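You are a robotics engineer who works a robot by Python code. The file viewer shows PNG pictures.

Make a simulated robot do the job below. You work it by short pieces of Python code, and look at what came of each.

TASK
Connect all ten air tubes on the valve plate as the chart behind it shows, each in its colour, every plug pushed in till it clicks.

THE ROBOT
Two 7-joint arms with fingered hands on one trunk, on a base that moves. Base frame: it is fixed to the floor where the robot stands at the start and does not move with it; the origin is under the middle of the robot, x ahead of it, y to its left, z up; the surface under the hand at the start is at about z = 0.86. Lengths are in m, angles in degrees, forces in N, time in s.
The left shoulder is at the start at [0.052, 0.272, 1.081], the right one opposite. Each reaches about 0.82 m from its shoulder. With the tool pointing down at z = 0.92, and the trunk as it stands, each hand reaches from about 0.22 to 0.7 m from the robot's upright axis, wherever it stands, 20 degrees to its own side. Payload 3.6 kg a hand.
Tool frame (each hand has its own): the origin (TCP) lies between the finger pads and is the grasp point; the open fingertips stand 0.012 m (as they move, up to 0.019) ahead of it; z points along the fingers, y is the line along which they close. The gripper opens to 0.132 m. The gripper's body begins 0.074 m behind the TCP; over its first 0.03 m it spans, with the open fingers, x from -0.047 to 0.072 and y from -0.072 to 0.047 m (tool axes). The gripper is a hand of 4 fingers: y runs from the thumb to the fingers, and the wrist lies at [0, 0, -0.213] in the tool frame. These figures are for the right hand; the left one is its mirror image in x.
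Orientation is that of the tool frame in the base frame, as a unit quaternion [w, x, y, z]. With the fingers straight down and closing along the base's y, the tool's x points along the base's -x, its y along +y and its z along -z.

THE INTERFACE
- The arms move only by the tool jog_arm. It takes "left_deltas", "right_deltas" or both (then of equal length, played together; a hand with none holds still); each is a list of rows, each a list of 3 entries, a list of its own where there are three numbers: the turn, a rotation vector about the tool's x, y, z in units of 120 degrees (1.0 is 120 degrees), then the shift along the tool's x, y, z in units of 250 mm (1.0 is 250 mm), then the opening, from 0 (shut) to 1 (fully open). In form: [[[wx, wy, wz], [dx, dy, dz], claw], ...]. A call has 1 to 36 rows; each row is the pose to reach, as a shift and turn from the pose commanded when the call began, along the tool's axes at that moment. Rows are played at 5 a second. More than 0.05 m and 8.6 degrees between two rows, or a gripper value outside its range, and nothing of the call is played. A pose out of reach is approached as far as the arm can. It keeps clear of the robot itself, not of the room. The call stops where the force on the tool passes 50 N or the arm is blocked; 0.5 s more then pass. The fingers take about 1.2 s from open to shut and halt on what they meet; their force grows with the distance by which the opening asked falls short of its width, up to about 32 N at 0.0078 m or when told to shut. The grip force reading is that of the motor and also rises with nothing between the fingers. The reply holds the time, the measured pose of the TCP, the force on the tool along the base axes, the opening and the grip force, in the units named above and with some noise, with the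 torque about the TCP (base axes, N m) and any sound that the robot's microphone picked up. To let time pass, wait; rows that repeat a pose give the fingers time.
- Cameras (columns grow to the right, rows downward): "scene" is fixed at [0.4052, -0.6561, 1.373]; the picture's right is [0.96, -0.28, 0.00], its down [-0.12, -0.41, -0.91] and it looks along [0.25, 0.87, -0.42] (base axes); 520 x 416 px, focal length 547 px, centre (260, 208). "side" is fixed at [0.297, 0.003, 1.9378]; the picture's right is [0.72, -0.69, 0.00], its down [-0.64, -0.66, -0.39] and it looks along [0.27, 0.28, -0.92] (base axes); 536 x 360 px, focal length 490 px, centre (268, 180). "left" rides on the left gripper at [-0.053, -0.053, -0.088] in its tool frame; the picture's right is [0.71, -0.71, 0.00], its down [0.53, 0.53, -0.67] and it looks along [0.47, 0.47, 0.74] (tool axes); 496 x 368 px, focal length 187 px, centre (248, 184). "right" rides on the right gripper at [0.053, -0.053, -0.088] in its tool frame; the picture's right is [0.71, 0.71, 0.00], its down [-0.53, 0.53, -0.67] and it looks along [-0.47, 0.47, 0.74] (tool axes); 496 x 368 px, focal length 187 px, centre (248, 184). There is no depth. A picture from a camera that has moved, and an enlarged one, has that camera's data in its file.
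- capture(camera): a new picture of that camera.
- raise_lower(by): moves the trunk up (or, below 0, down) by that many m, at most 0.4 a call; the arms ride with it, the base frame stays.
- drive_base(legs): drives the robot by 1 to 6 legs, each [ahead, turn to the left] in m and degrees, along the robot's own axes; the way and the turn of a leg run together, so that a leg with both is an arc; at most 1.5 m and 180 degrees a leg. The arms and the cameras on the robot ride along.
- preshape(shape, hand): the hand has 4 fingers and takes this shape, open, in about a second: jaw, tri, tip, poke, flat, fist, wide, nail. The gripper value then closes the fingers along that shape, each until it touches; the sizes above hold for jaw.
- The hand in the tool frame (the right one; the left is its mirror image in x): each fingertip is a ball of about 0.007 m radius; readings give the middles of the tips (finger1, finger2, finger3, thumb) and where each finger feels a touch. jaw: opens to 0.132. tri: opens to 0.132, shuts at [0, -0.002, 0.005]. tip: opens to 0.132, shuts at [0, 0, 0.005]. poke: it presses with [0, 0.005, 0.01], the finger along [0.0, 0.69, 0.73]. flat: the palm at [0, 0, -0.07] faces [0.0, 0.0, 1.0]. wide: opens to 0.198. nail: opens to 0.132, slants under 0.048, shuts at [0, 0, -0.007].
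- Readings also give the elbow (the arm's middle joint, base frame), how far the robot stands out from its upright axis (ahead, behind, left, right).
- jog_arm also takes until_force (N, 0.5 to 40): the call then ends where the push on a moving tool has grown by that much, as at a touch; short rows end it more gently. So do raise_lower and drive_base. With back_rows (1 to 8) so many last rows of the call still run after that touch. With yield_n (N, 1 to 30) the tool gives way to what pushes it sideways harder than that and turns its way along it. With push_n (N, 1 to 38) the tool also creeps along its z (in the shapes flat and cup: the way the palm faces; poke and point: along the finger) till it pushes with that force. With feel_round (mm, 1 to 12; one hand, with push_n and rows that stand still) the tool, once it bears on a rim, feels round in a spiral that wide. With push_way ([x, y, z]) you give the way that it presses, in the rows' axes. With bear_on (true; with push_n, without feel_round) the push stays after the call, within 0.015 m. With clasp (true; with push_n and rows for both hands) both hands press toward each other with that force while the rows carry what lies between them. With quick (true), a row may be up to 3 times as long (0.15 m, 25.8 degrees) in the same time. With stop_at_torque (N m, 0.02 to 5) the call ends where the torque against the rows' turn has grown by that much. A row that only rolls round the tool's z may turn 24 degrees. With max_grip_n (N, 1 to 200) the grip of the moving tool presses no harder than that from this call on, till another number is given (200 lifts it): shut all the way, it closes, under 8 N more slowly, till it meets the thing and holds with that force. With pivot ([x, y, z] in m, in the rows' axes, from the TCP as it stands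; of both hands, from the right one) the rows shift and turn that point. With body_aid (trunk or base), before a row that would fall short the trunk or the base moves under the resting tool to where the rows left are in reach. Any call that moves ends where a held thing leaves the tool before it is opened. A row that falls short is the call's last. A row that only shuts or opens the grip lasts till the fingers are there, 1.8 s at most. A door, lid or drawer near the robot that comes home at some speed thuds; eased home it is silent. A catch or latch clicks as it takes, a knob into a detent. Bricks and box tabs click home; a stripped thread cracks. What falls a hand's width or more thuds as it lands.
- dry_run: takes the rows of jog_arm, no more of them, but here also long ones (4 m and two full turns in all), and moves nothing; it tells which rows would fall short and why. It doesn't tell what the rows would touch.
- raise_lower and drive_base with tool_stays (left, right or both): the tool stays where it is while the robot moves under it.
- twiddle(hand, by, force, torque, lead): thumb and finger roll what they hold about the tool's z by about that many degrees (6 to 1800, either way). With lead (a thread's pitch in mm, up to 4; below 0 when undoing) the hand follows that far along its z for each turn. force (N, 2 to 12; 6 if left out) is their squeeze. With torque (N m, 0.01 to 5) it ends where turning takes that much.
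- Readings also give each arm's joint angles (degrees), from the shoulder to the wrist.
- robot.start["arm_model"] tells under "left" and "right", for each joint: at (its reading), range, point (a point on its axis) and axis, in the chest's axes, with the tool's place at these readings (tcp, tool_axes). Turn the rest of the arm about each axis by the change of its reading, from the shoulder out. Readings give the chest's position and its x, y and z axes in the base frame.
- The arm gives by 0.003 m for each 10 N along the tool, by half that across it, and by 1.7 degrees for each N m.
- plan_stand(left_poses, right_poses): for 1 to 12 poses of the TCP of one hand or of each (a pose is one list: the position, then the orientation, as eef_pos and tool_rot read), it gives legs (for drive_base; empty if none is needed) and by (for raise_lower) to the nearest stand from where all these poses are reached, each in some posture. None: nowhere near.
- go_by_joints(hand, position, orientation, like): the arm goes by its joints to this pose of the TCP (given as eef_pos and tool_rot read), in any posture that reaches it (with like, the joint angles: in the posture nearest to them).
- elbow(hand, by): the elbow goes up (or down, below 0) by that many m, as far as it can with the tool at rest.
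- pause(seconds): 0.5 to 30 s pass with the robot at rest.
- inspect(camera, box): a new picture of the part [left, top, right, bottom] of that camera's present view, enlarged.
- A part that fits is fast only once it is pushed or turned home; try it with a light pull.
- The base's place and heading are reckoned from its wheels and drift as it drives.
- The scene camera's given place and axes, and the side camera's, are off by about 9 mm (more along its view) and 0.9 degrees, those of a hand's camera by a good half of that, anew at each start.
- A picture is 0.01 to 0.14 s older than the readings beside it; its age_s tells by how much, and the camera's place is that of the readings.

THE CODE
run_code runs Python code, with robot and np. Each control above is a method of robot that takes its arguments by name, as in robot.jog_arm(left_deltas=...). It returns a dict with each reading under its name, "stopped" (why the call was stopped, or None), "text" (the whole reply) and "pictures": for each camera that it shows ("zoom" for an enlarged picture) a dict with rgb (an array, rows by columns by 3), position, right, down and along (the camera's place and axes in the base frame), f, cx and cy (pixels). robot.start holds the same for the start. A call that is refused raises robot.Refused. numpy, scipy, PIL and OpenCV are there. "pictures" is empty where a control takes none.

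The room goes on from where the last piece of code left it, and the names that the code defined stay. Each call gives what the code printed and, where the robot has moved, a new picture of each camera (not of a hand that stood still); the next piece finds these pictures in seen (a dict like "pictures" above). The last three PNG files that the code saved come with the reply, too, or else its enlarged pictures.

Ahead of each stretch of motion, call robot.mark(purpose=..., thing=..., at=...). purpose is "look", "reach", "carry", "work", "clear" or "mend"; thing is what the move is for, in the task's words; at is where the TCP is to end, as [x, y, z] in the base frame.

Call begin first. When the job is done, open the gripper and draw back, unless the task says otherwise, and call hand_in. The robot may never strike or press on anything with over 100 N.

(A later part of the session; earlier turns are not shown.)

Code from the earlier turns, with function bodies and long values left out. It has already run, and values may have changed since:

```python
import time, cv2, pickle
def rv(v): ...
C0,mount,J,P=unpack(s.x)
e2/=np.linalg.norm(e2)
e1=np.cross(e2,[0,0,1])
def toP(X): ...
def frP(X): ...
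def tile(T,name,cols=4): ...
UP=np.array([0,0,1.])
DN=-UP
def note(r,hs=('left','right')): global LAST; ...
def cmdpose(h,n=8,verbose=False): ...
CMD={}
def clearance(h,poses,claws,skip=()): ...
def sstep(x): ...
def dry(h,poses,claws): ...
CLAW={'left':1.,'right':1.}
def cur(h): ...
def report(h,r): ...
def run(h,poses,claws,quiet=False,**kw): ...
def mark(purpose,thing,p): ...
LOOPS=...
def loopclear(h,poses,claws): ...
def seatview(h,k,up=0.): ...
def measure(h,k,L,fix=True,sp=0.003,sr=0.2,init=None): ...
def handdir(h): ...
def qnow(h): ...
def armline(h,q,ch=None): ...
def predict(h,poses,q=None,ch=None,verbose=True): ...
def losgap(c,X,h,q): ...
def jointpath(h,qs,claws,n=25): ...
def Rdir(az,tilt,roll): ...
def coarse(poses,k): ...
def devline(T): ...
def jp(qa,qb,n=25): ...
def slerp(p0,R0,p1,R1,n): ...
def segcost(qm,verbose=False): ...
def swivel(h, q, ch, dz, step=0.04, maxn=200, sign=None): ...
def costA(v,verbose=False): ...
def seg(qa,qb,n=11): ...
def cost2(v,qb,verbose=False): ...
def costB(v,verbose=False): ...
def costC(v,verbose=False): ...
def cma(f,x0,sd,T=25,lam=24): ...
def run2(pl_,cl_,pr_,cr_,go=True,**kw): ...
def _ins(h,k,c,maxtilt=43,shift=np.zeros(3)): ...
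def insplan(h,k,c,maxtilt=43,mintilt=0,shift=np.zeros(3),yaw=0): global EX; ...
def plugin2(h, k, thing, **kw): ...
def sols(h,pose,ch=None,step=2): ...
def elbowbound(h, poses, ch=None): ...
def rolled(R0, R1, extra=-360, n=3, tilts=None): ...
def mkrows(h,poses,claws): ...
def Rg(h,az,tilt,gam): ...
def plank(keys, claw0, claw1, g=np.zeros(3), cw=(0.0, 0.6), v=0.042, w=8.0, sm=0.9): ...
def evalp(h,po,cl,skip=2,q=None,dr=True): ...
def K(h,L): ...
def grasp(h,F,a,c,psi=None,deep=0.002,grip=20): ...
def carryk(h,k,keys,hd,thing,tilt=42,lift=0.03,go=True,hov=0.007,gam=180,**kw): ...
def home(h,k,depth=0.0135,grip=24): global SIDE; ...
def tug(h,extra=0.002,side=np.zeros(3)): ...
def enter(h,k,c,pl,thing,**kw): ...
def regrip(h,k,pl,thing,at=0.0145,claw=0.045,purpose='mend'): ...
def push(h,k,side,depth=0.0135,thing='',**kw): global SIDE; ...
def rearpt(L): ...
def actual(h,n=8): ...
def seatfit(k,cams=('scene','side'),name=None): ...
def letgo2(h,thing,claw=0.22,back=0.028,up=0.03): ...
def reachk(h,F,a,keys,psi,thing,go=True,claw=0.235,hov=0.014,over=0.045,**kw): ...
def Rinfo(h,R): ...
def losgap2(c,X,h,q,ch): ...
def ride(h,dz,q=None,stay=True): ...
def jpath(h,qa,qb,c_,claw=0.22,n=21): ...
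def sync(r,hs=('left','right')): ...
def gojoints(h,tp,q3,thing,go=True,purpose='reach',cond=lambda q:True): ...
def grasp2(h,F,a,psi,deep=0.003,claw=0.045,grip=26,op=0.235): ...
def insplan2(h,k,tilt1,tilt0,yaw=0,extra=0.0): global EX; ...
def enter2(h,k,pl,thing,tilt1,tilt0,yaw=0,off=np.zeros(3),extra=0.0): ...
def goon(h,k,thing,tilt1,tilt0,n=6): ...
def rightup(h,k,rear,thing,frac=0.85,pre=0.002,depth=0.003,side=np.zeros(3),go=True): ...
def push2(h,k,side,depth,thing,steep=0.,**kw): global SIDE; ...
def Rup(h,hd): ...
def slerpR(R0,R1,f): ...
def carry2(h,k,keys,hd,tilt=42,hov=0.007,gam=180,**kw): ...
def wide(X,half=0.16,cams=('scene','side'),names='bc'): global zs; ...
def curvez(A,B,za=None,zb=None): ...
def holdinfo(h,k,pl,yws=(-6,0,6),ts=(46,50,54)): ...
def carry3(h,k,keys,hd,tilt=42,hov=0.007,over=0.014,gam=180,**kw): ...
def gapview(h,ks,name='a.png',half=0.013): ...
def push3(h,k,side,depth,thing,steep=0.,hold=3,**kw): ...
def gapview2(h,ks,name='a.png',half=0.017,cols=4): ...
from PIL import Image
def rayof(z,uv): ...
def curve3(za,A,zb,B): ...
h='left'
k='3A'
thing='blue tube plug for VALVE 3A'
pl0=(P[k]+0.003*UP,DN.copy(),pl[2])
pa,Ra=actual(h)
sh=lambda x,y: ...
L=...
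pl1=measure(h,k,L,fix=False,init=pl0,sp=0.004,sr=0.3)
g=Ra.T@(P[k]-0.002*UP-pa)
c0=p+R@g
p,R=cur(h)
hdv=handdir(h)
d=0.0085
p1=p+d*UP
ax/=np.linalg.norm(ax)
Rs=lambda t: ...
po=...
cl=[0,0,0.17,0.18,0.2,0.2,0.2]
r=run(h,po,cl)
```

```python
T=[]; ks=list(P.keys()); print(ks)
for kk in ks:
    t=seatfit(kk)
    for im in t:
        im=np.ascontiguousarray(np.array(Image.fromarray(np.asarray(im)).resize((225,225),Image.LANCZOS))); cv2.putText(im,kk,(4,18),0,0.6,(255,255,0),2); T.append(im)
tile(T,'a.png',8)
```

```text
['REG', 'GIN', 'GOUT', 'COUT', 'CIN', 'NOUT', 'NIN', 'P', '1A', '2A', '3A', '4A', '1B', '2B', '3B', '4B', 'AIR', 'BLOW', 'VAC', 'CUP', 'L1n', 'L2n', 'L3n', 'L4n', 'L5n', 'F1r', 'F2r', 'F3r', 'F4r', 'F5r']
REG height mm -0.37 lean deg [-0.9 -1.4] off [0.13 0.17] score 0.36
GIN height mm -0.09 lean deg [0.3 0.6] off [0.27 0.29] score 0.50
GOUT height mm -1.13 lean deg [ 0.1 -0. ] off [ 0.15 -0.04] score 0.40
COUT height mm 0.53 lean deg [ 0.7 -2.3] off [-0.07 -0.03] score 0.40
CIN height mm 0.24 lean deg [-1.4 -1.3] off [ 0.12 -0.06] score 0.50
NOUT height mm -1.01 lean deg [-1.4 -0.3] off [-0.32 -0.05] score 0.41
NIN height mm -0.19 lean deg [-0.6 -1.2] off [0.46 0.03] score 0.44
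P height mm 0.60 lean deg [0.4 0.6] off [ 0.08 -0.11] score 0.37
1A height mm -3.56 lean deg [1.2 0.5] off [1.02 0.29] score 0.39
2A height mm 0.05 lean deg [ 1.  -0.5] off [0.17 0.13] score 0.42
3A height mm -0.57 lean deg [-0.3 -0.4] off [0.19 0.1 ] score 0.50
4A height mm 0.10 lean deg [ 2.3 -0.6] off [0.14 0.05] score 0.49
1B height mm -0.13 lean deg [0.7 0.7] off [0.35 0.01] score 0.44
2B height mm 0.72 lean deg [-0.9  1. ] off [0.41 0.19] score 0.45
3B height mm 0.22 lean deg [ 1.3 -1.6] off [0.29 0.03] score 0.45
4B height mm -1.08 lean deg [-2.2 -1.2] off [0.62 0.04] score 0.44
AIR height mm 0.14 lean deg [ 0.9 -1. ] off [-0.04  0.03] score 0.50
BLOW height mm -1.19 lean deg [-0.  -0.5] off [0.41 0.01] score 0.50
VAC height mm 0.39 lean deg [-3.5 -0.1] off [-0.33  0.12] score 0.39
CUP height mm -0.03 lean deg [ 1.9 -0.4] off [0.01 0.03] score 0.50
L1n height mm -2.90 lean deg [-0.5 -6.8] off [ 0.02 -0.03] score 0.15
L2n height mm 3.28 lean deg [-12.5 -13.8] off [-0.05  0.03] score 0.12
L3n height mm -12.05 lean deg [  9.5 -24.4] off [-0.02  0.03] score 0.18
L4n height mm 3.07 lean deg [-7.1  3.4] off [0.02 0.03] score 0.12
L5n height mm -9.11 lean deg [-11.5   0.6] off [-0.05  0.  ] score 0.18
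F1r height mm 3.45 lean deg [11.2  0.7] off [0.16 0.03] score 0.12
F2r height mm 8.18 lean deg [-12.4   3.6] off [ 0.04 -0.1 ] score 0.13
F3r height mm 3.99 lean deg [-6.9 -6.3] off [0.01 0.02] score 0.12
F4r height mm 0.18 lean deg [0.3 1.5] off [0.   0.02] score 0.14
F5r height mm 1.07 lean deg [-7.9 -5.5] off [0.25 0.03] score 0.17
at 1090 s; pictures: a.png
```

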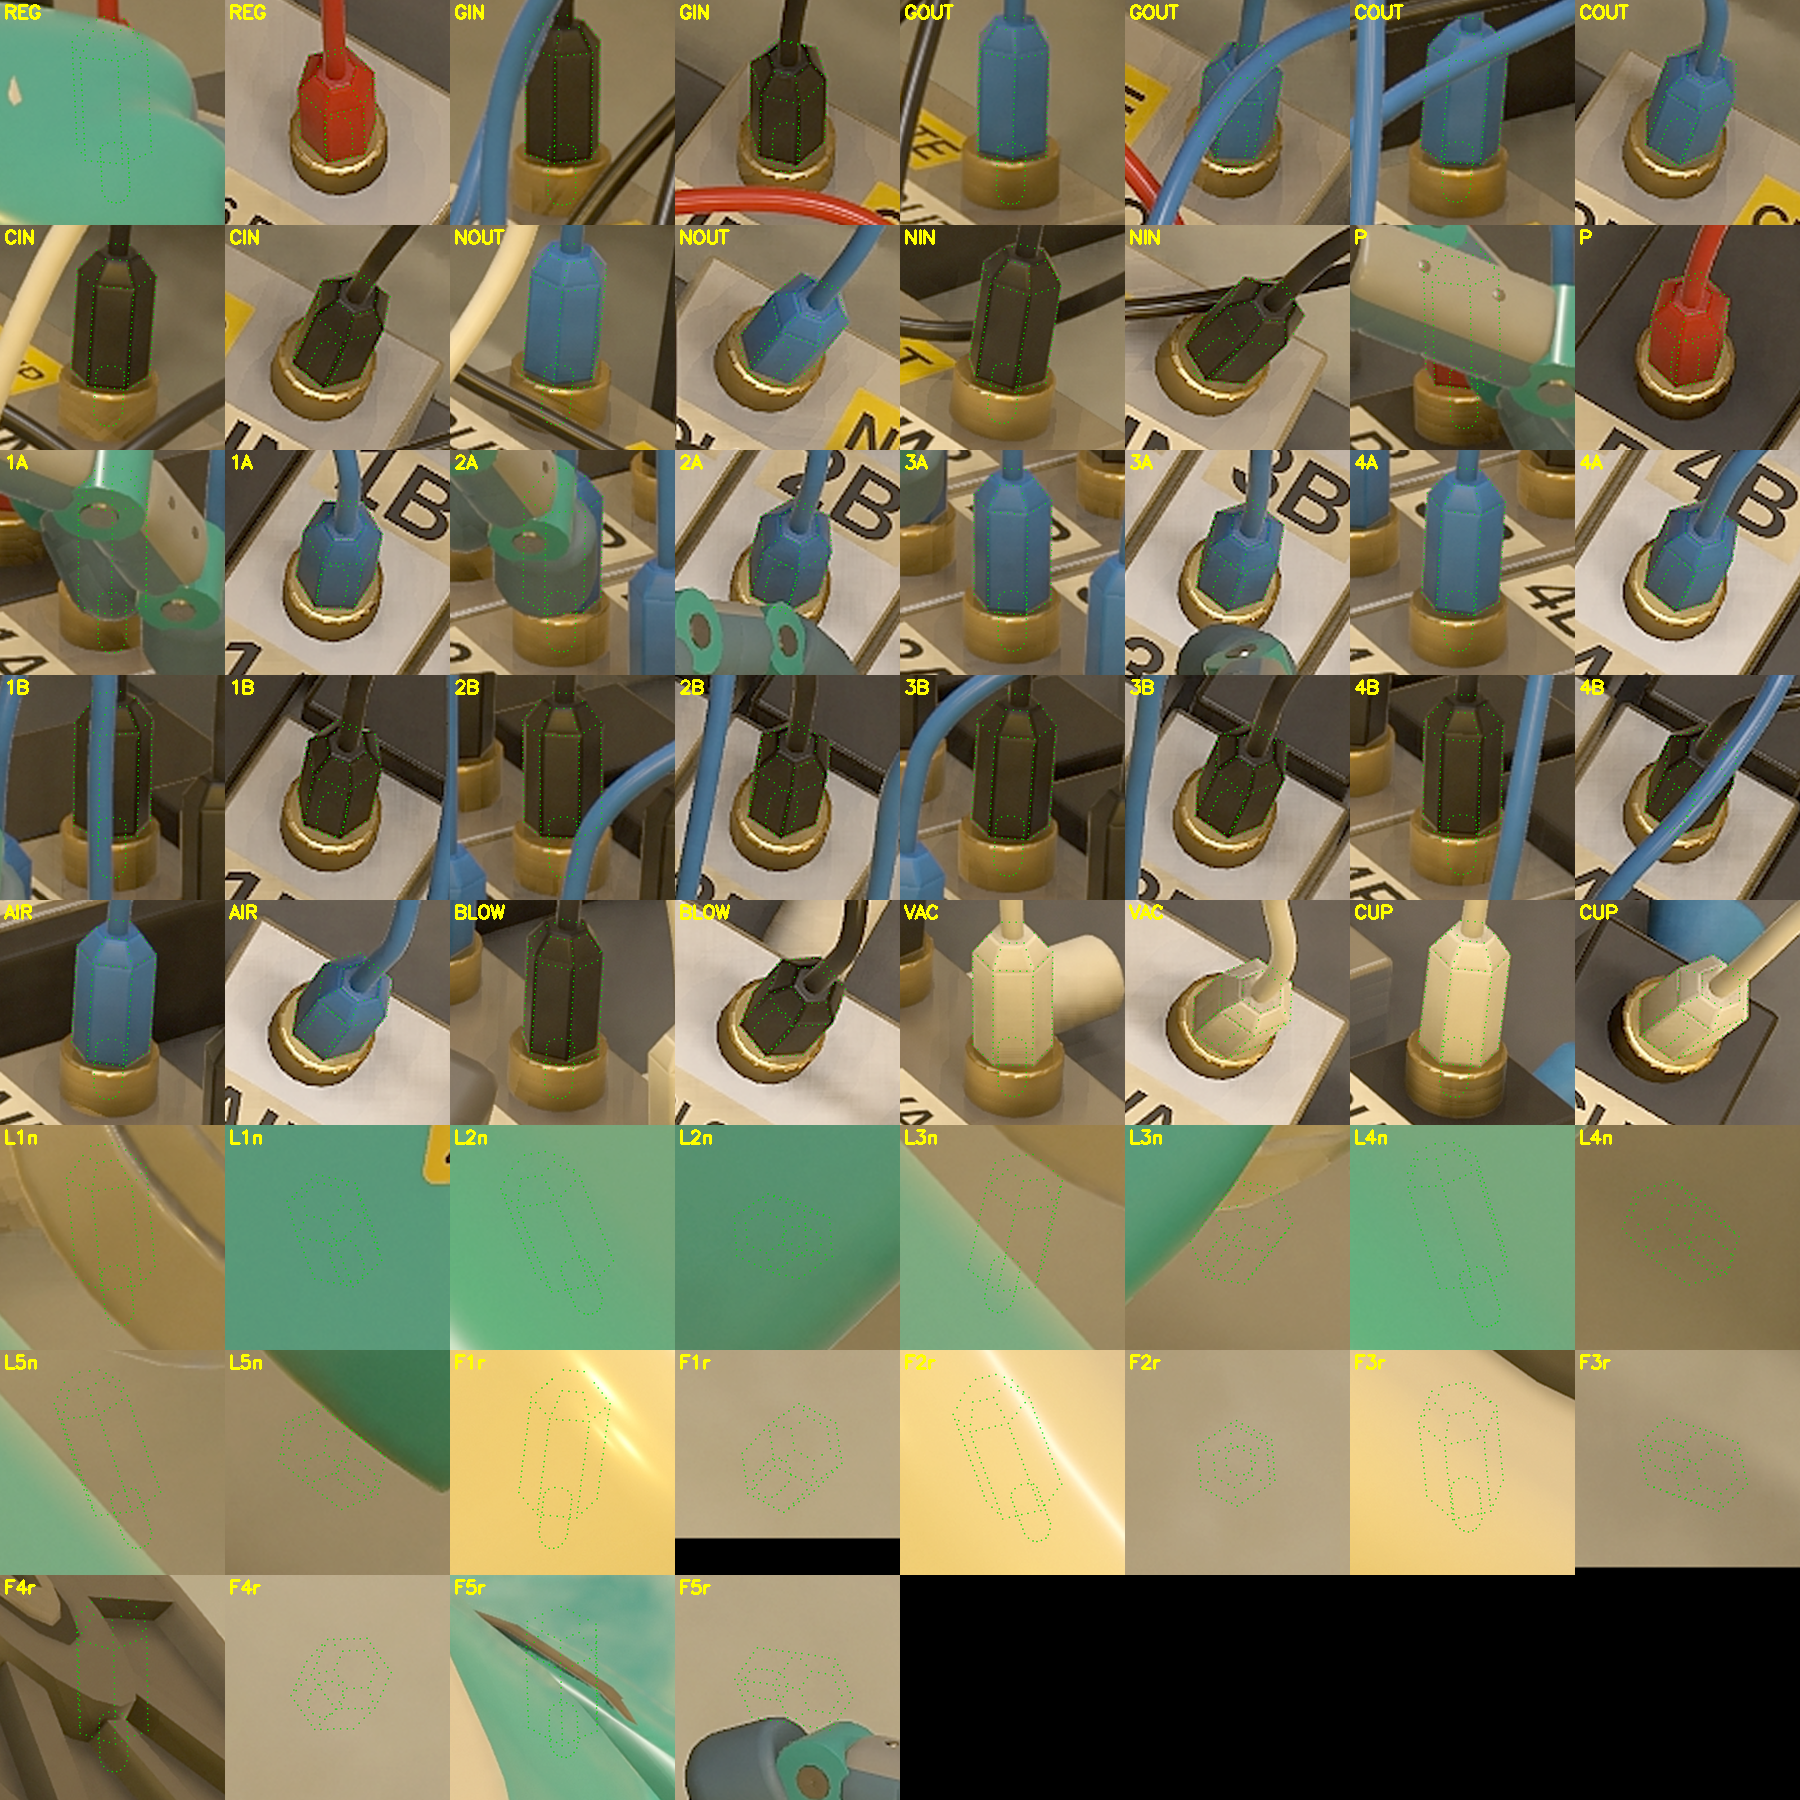

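```python
LOOPS['AIR']=np.array([frP(x) for x in[(0,-0.076,0.935),(0,-0.08,0.98),(-0.005,-0.10,1.03),(-0.01,-0.135,1.05),(-0.005,-0.175,1.03),(0,-0.19,0.98),(0,-0.191,0.935)]])
p,R=cur('left'); print(toP(p).round(3),Rinfo('left',R)); pr,Rr=cur('right'); print(toP(pr).round(3),Rinfo('right',Rr))
poL,clL=plank([(p,R)]+K('left',[(-0.10,-0.056,0.95,-10,51,176),(-0.155,-0.01,0.965,-14,48,180)]),0.2,1.0,cw=(0.2,1.0),v=0.024,w=6)
Q,ok=evalp('left',poL,clL,0)
n=len(poL); s=sstep(np.arange(1,n+1)/n); poR=[(pr+f*(0.045*UP-0.025*e1-0.01*e2),Rr) for f in s]; clR=list(0.235+0.765*np.clip((np.arange(1,n+1)/n-0.2)/0.8,0,1))
Q2,ok2=evalp('right',poR,clR,0); print(np.round(clL,2))
```

```text
[-0.043 -0.071  0.935] [ -8.  52. 173.]
[-0.16  -0.38   0.935] [ 80.  63. 360.]
8 rows, step [0.021 2.174] clear | loops clear
   model: end q [61, 36, -116, 126, -7, -87, 75] elbow [-0.19  0.25  1.25] maxY 0.250 minZ 1.221 margin 18 minq2 26 err 0.0 other arm 0.33 forearm-loop 0.181 AIR
   elbow bound Y 0.315@7 | every row is in reach
8 rows, step [0.01 0.  ] clear | loops clear
   model: end q [16, 67, -54, 99, 140, -41, 30] elbow [-0.43 -0.69  1.23] maxY -0.669 minZ 1.216 margin 15 minq2 60 err 0.0 other arm 0.33 forearm-loop 0.274 white
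   elbow bound Y -0.308@7 | every row is in reach
[0.2  0.21 0.37 0.53 0.69 0.84 0.95 1.  ]
at 1090 s; pictures: scene, side
```

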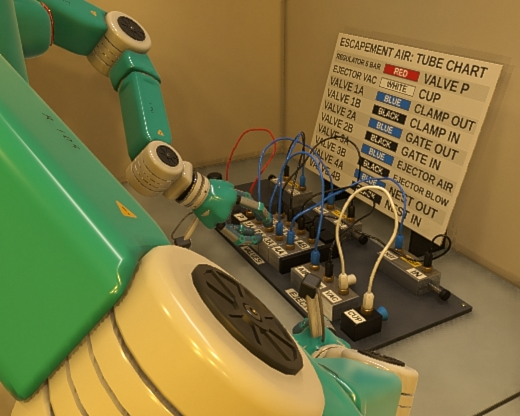

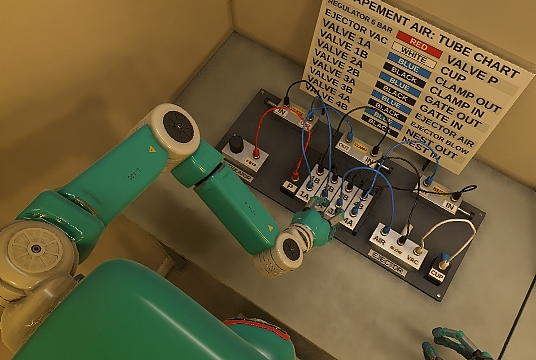

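```python
poL,clL=plank([(p,R)]+K('left',[(-0.10,-0.057,0.95,-10,51,176),(-0.148,-0.02,0.965,-14,47,180)]),0.2,1.0,cw=(0.2,1.0),v=0.022,w=6)
Q,ok=evalp('left',poL,clL,0); n=len(poL); s=sstep(np.arange(1,n+1)/n); poR=[(pr+f*(0.045*UP-0.015*e1-0.01*e2),Rr) for f in s]; clR=list(0.235+0.765*np.clip((np.arange(1,n+1)/n-0.2)/0.8,0,1))
Q2,ok2=evalp('right',poR,clR,0); assert ok and ok2
mark('clear','air tubes on the valve plate',poL[-1][0])
r=robot.jog_arm(left_deltas=mkrows('left',poL,[float(c) for c in clL]),right_deltas=mkrows('right',poR,[float(c) for c in clR])); note(r)
for hh in('left','right'): CLAW[hh]=1.0; CMD[hh]=cmdpose(hh); report(hh,r)
gapview2('left',['REG','P','1A','2A','3A','4A','AIR','BLOW','VAC','CUP','1B','2B','3B','4B','GIN','GOUT','COUT','CIN','NOUT','NIN'],'a.png',cols=5)
```

```text
8 rows, step [0.02  2.424] clear | loops clear
   model: end q [62, 35, -114, 124, -4, -85, 74] elbow [-0.18  0.24  1.25] maxY 0.245 minZ 1.221 margin 20 minq2 26 err 0.0 other arm 0.33 forearm-loop 0.181 AIR
   elbow bound Y 0.305@7 | every row is in reach
8 rows, step [0.009 0.   ] clear | loops clear
   model: end q [18, 66, -55, 97, 140, -41, 30] elbow [-0.43 -0.69  1.23] maxY -0.669 minZ 1.216 margin 15 minq2 60 err 0.0 other arm 0.33 forearm-loop 0.274 white
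   elbow bound Y -0.310@7 | every row is in reach
t 1092.3 stop None | F [ 0.4 -0.5  1.1] w 0.1158 grip 0.1 | q [60.4, 35.8, -112.9, 124.8, -4.5, -85.7, 72.5] elbow [-0.19  0.25  1.24]
   > left joints allow a turn about the tool's z of: [290.0, -210.0]
   > right joints allow a turn about the tool's z of: [160.0, -220.0]
t 1092.3 stop None | F [-0.5 -0.5 -0.6] w 0.1187 grip 0.0 | q [19.7, 66.8, -57.7, 98.0, 143.2, -40.0, 28.0] elbow [-0.42 -0.69  1.24]
   > left joints allow a turn about the tool's z of: [290.0, -210.0]
   > right joints allow a turn about the tool's z of: [160.0, -220.0]
cam above ports mm 58.3
at 1093 s; pictures: scene, right, left, side
```

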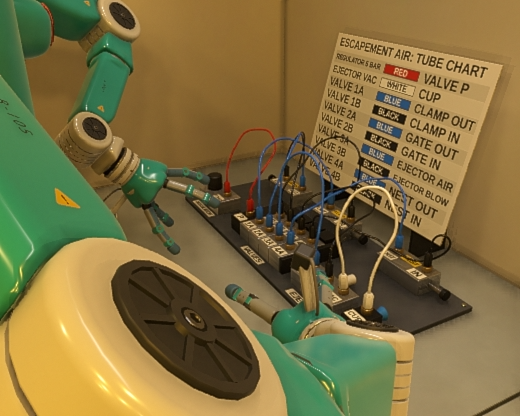

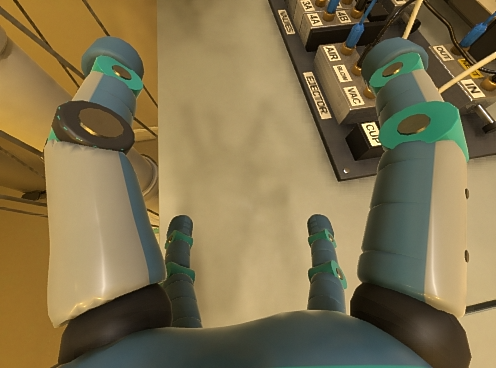

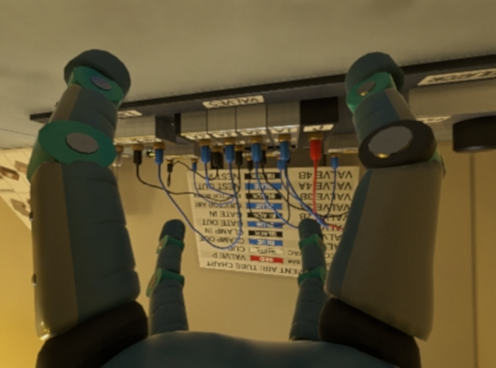

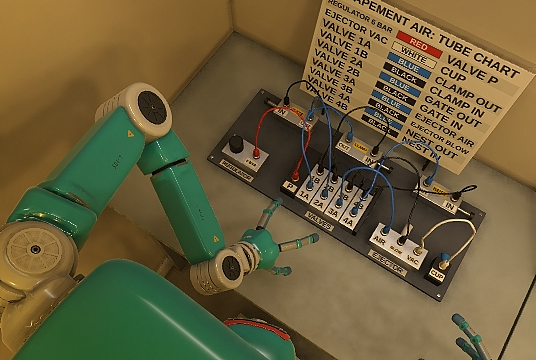

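```python
for kk in ['REG','P','1A','2A']: seatfit(kk)
gapview2('left',['P','1A','2A','3A','4A','AIR','BLOW','1B'],'a.png',cols=4)
wide(frP([0.07,-0.085,0.97]),0.23,('scene','side'))
```

```text
REG height mm -0.72 lean deg [-0.9 -1.3] off [0.22 0.25] score 0.49
P height mm 0.65 lean deg [0.5 0.6] off [-0.04 -0.1 ] score 0.43
1A height mm -0.21 lean deg [-0. -0.] off [ 0.03 -0.07] score 0.47
2A height mm 0.14 lean deg [ 1.5 -0.2] off [-0.05 -0.02] score 0.48
cam above ports mm 58.3
at 1093 s; pictures: a.png, b.png, c.png
```

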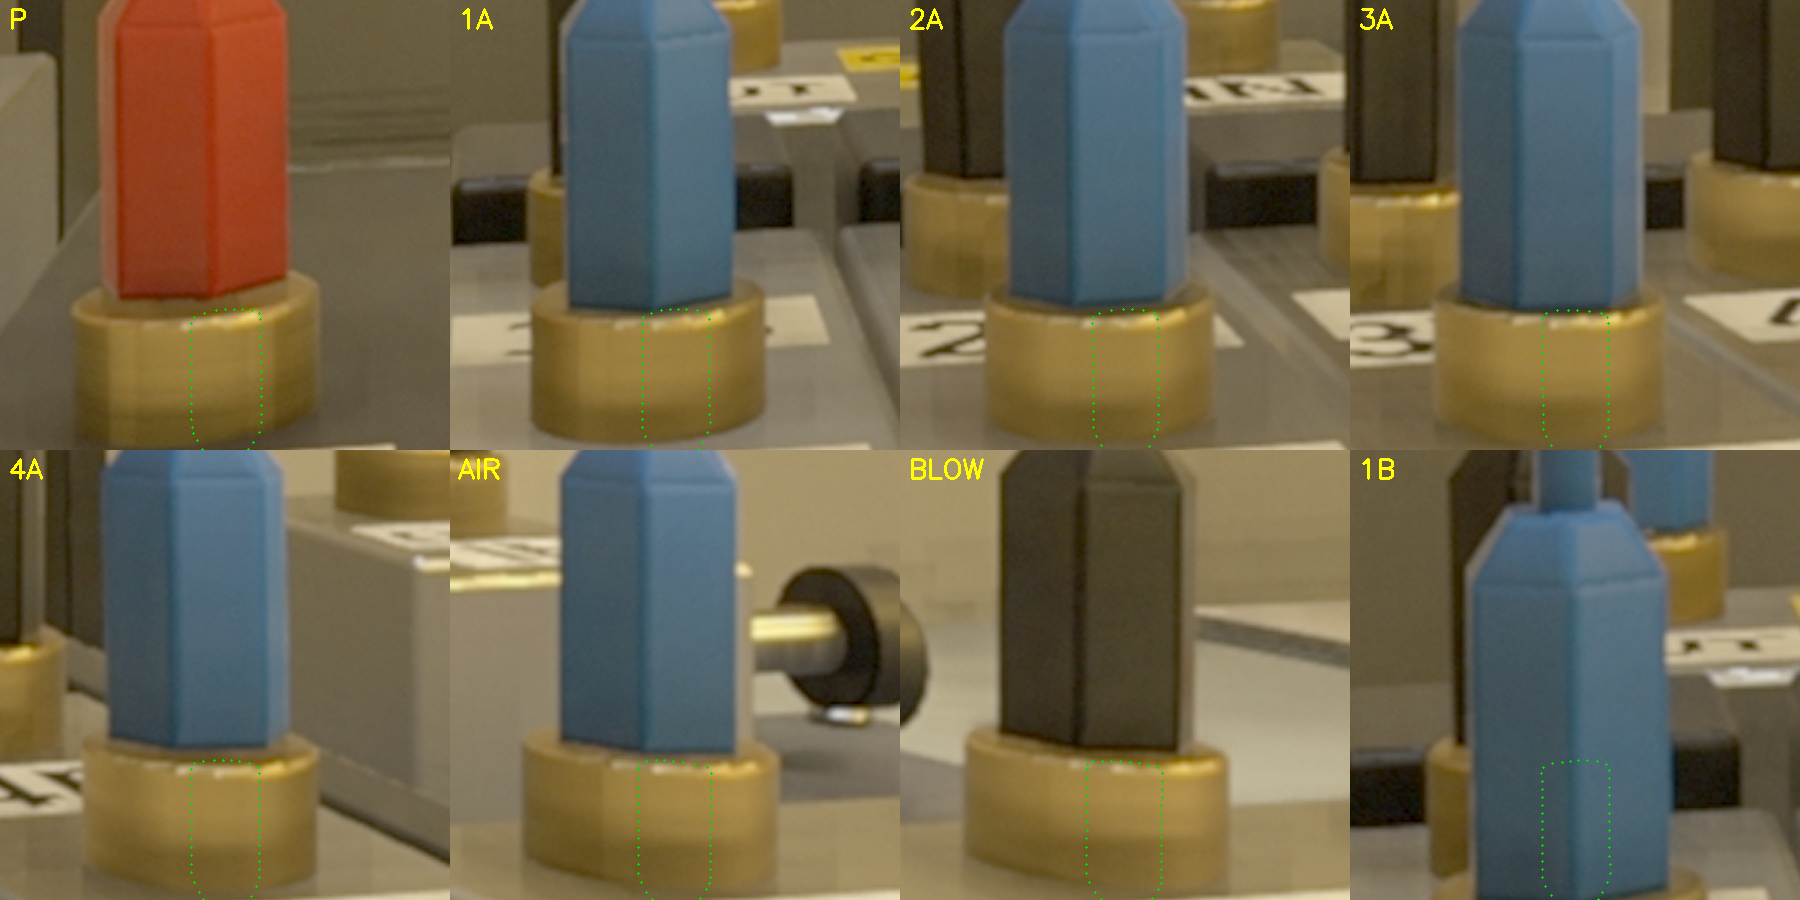

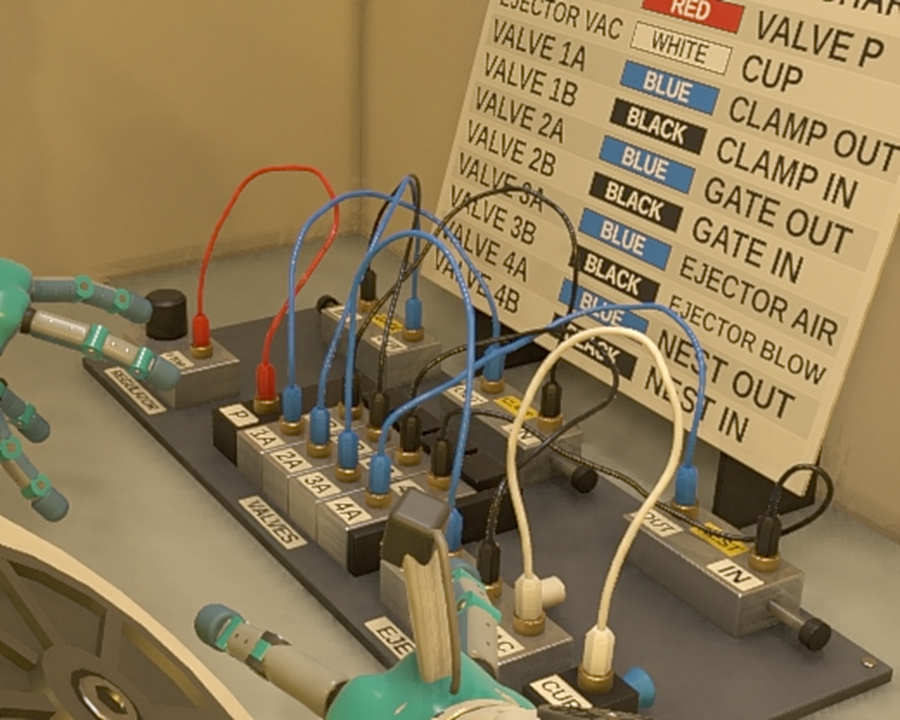

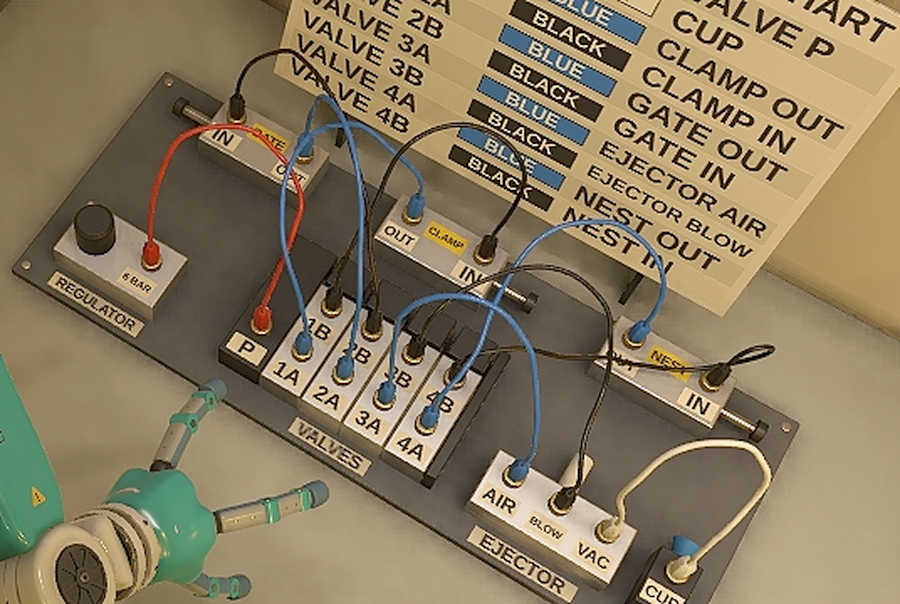

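Request:
hand_in()

```text
Handed in.
```

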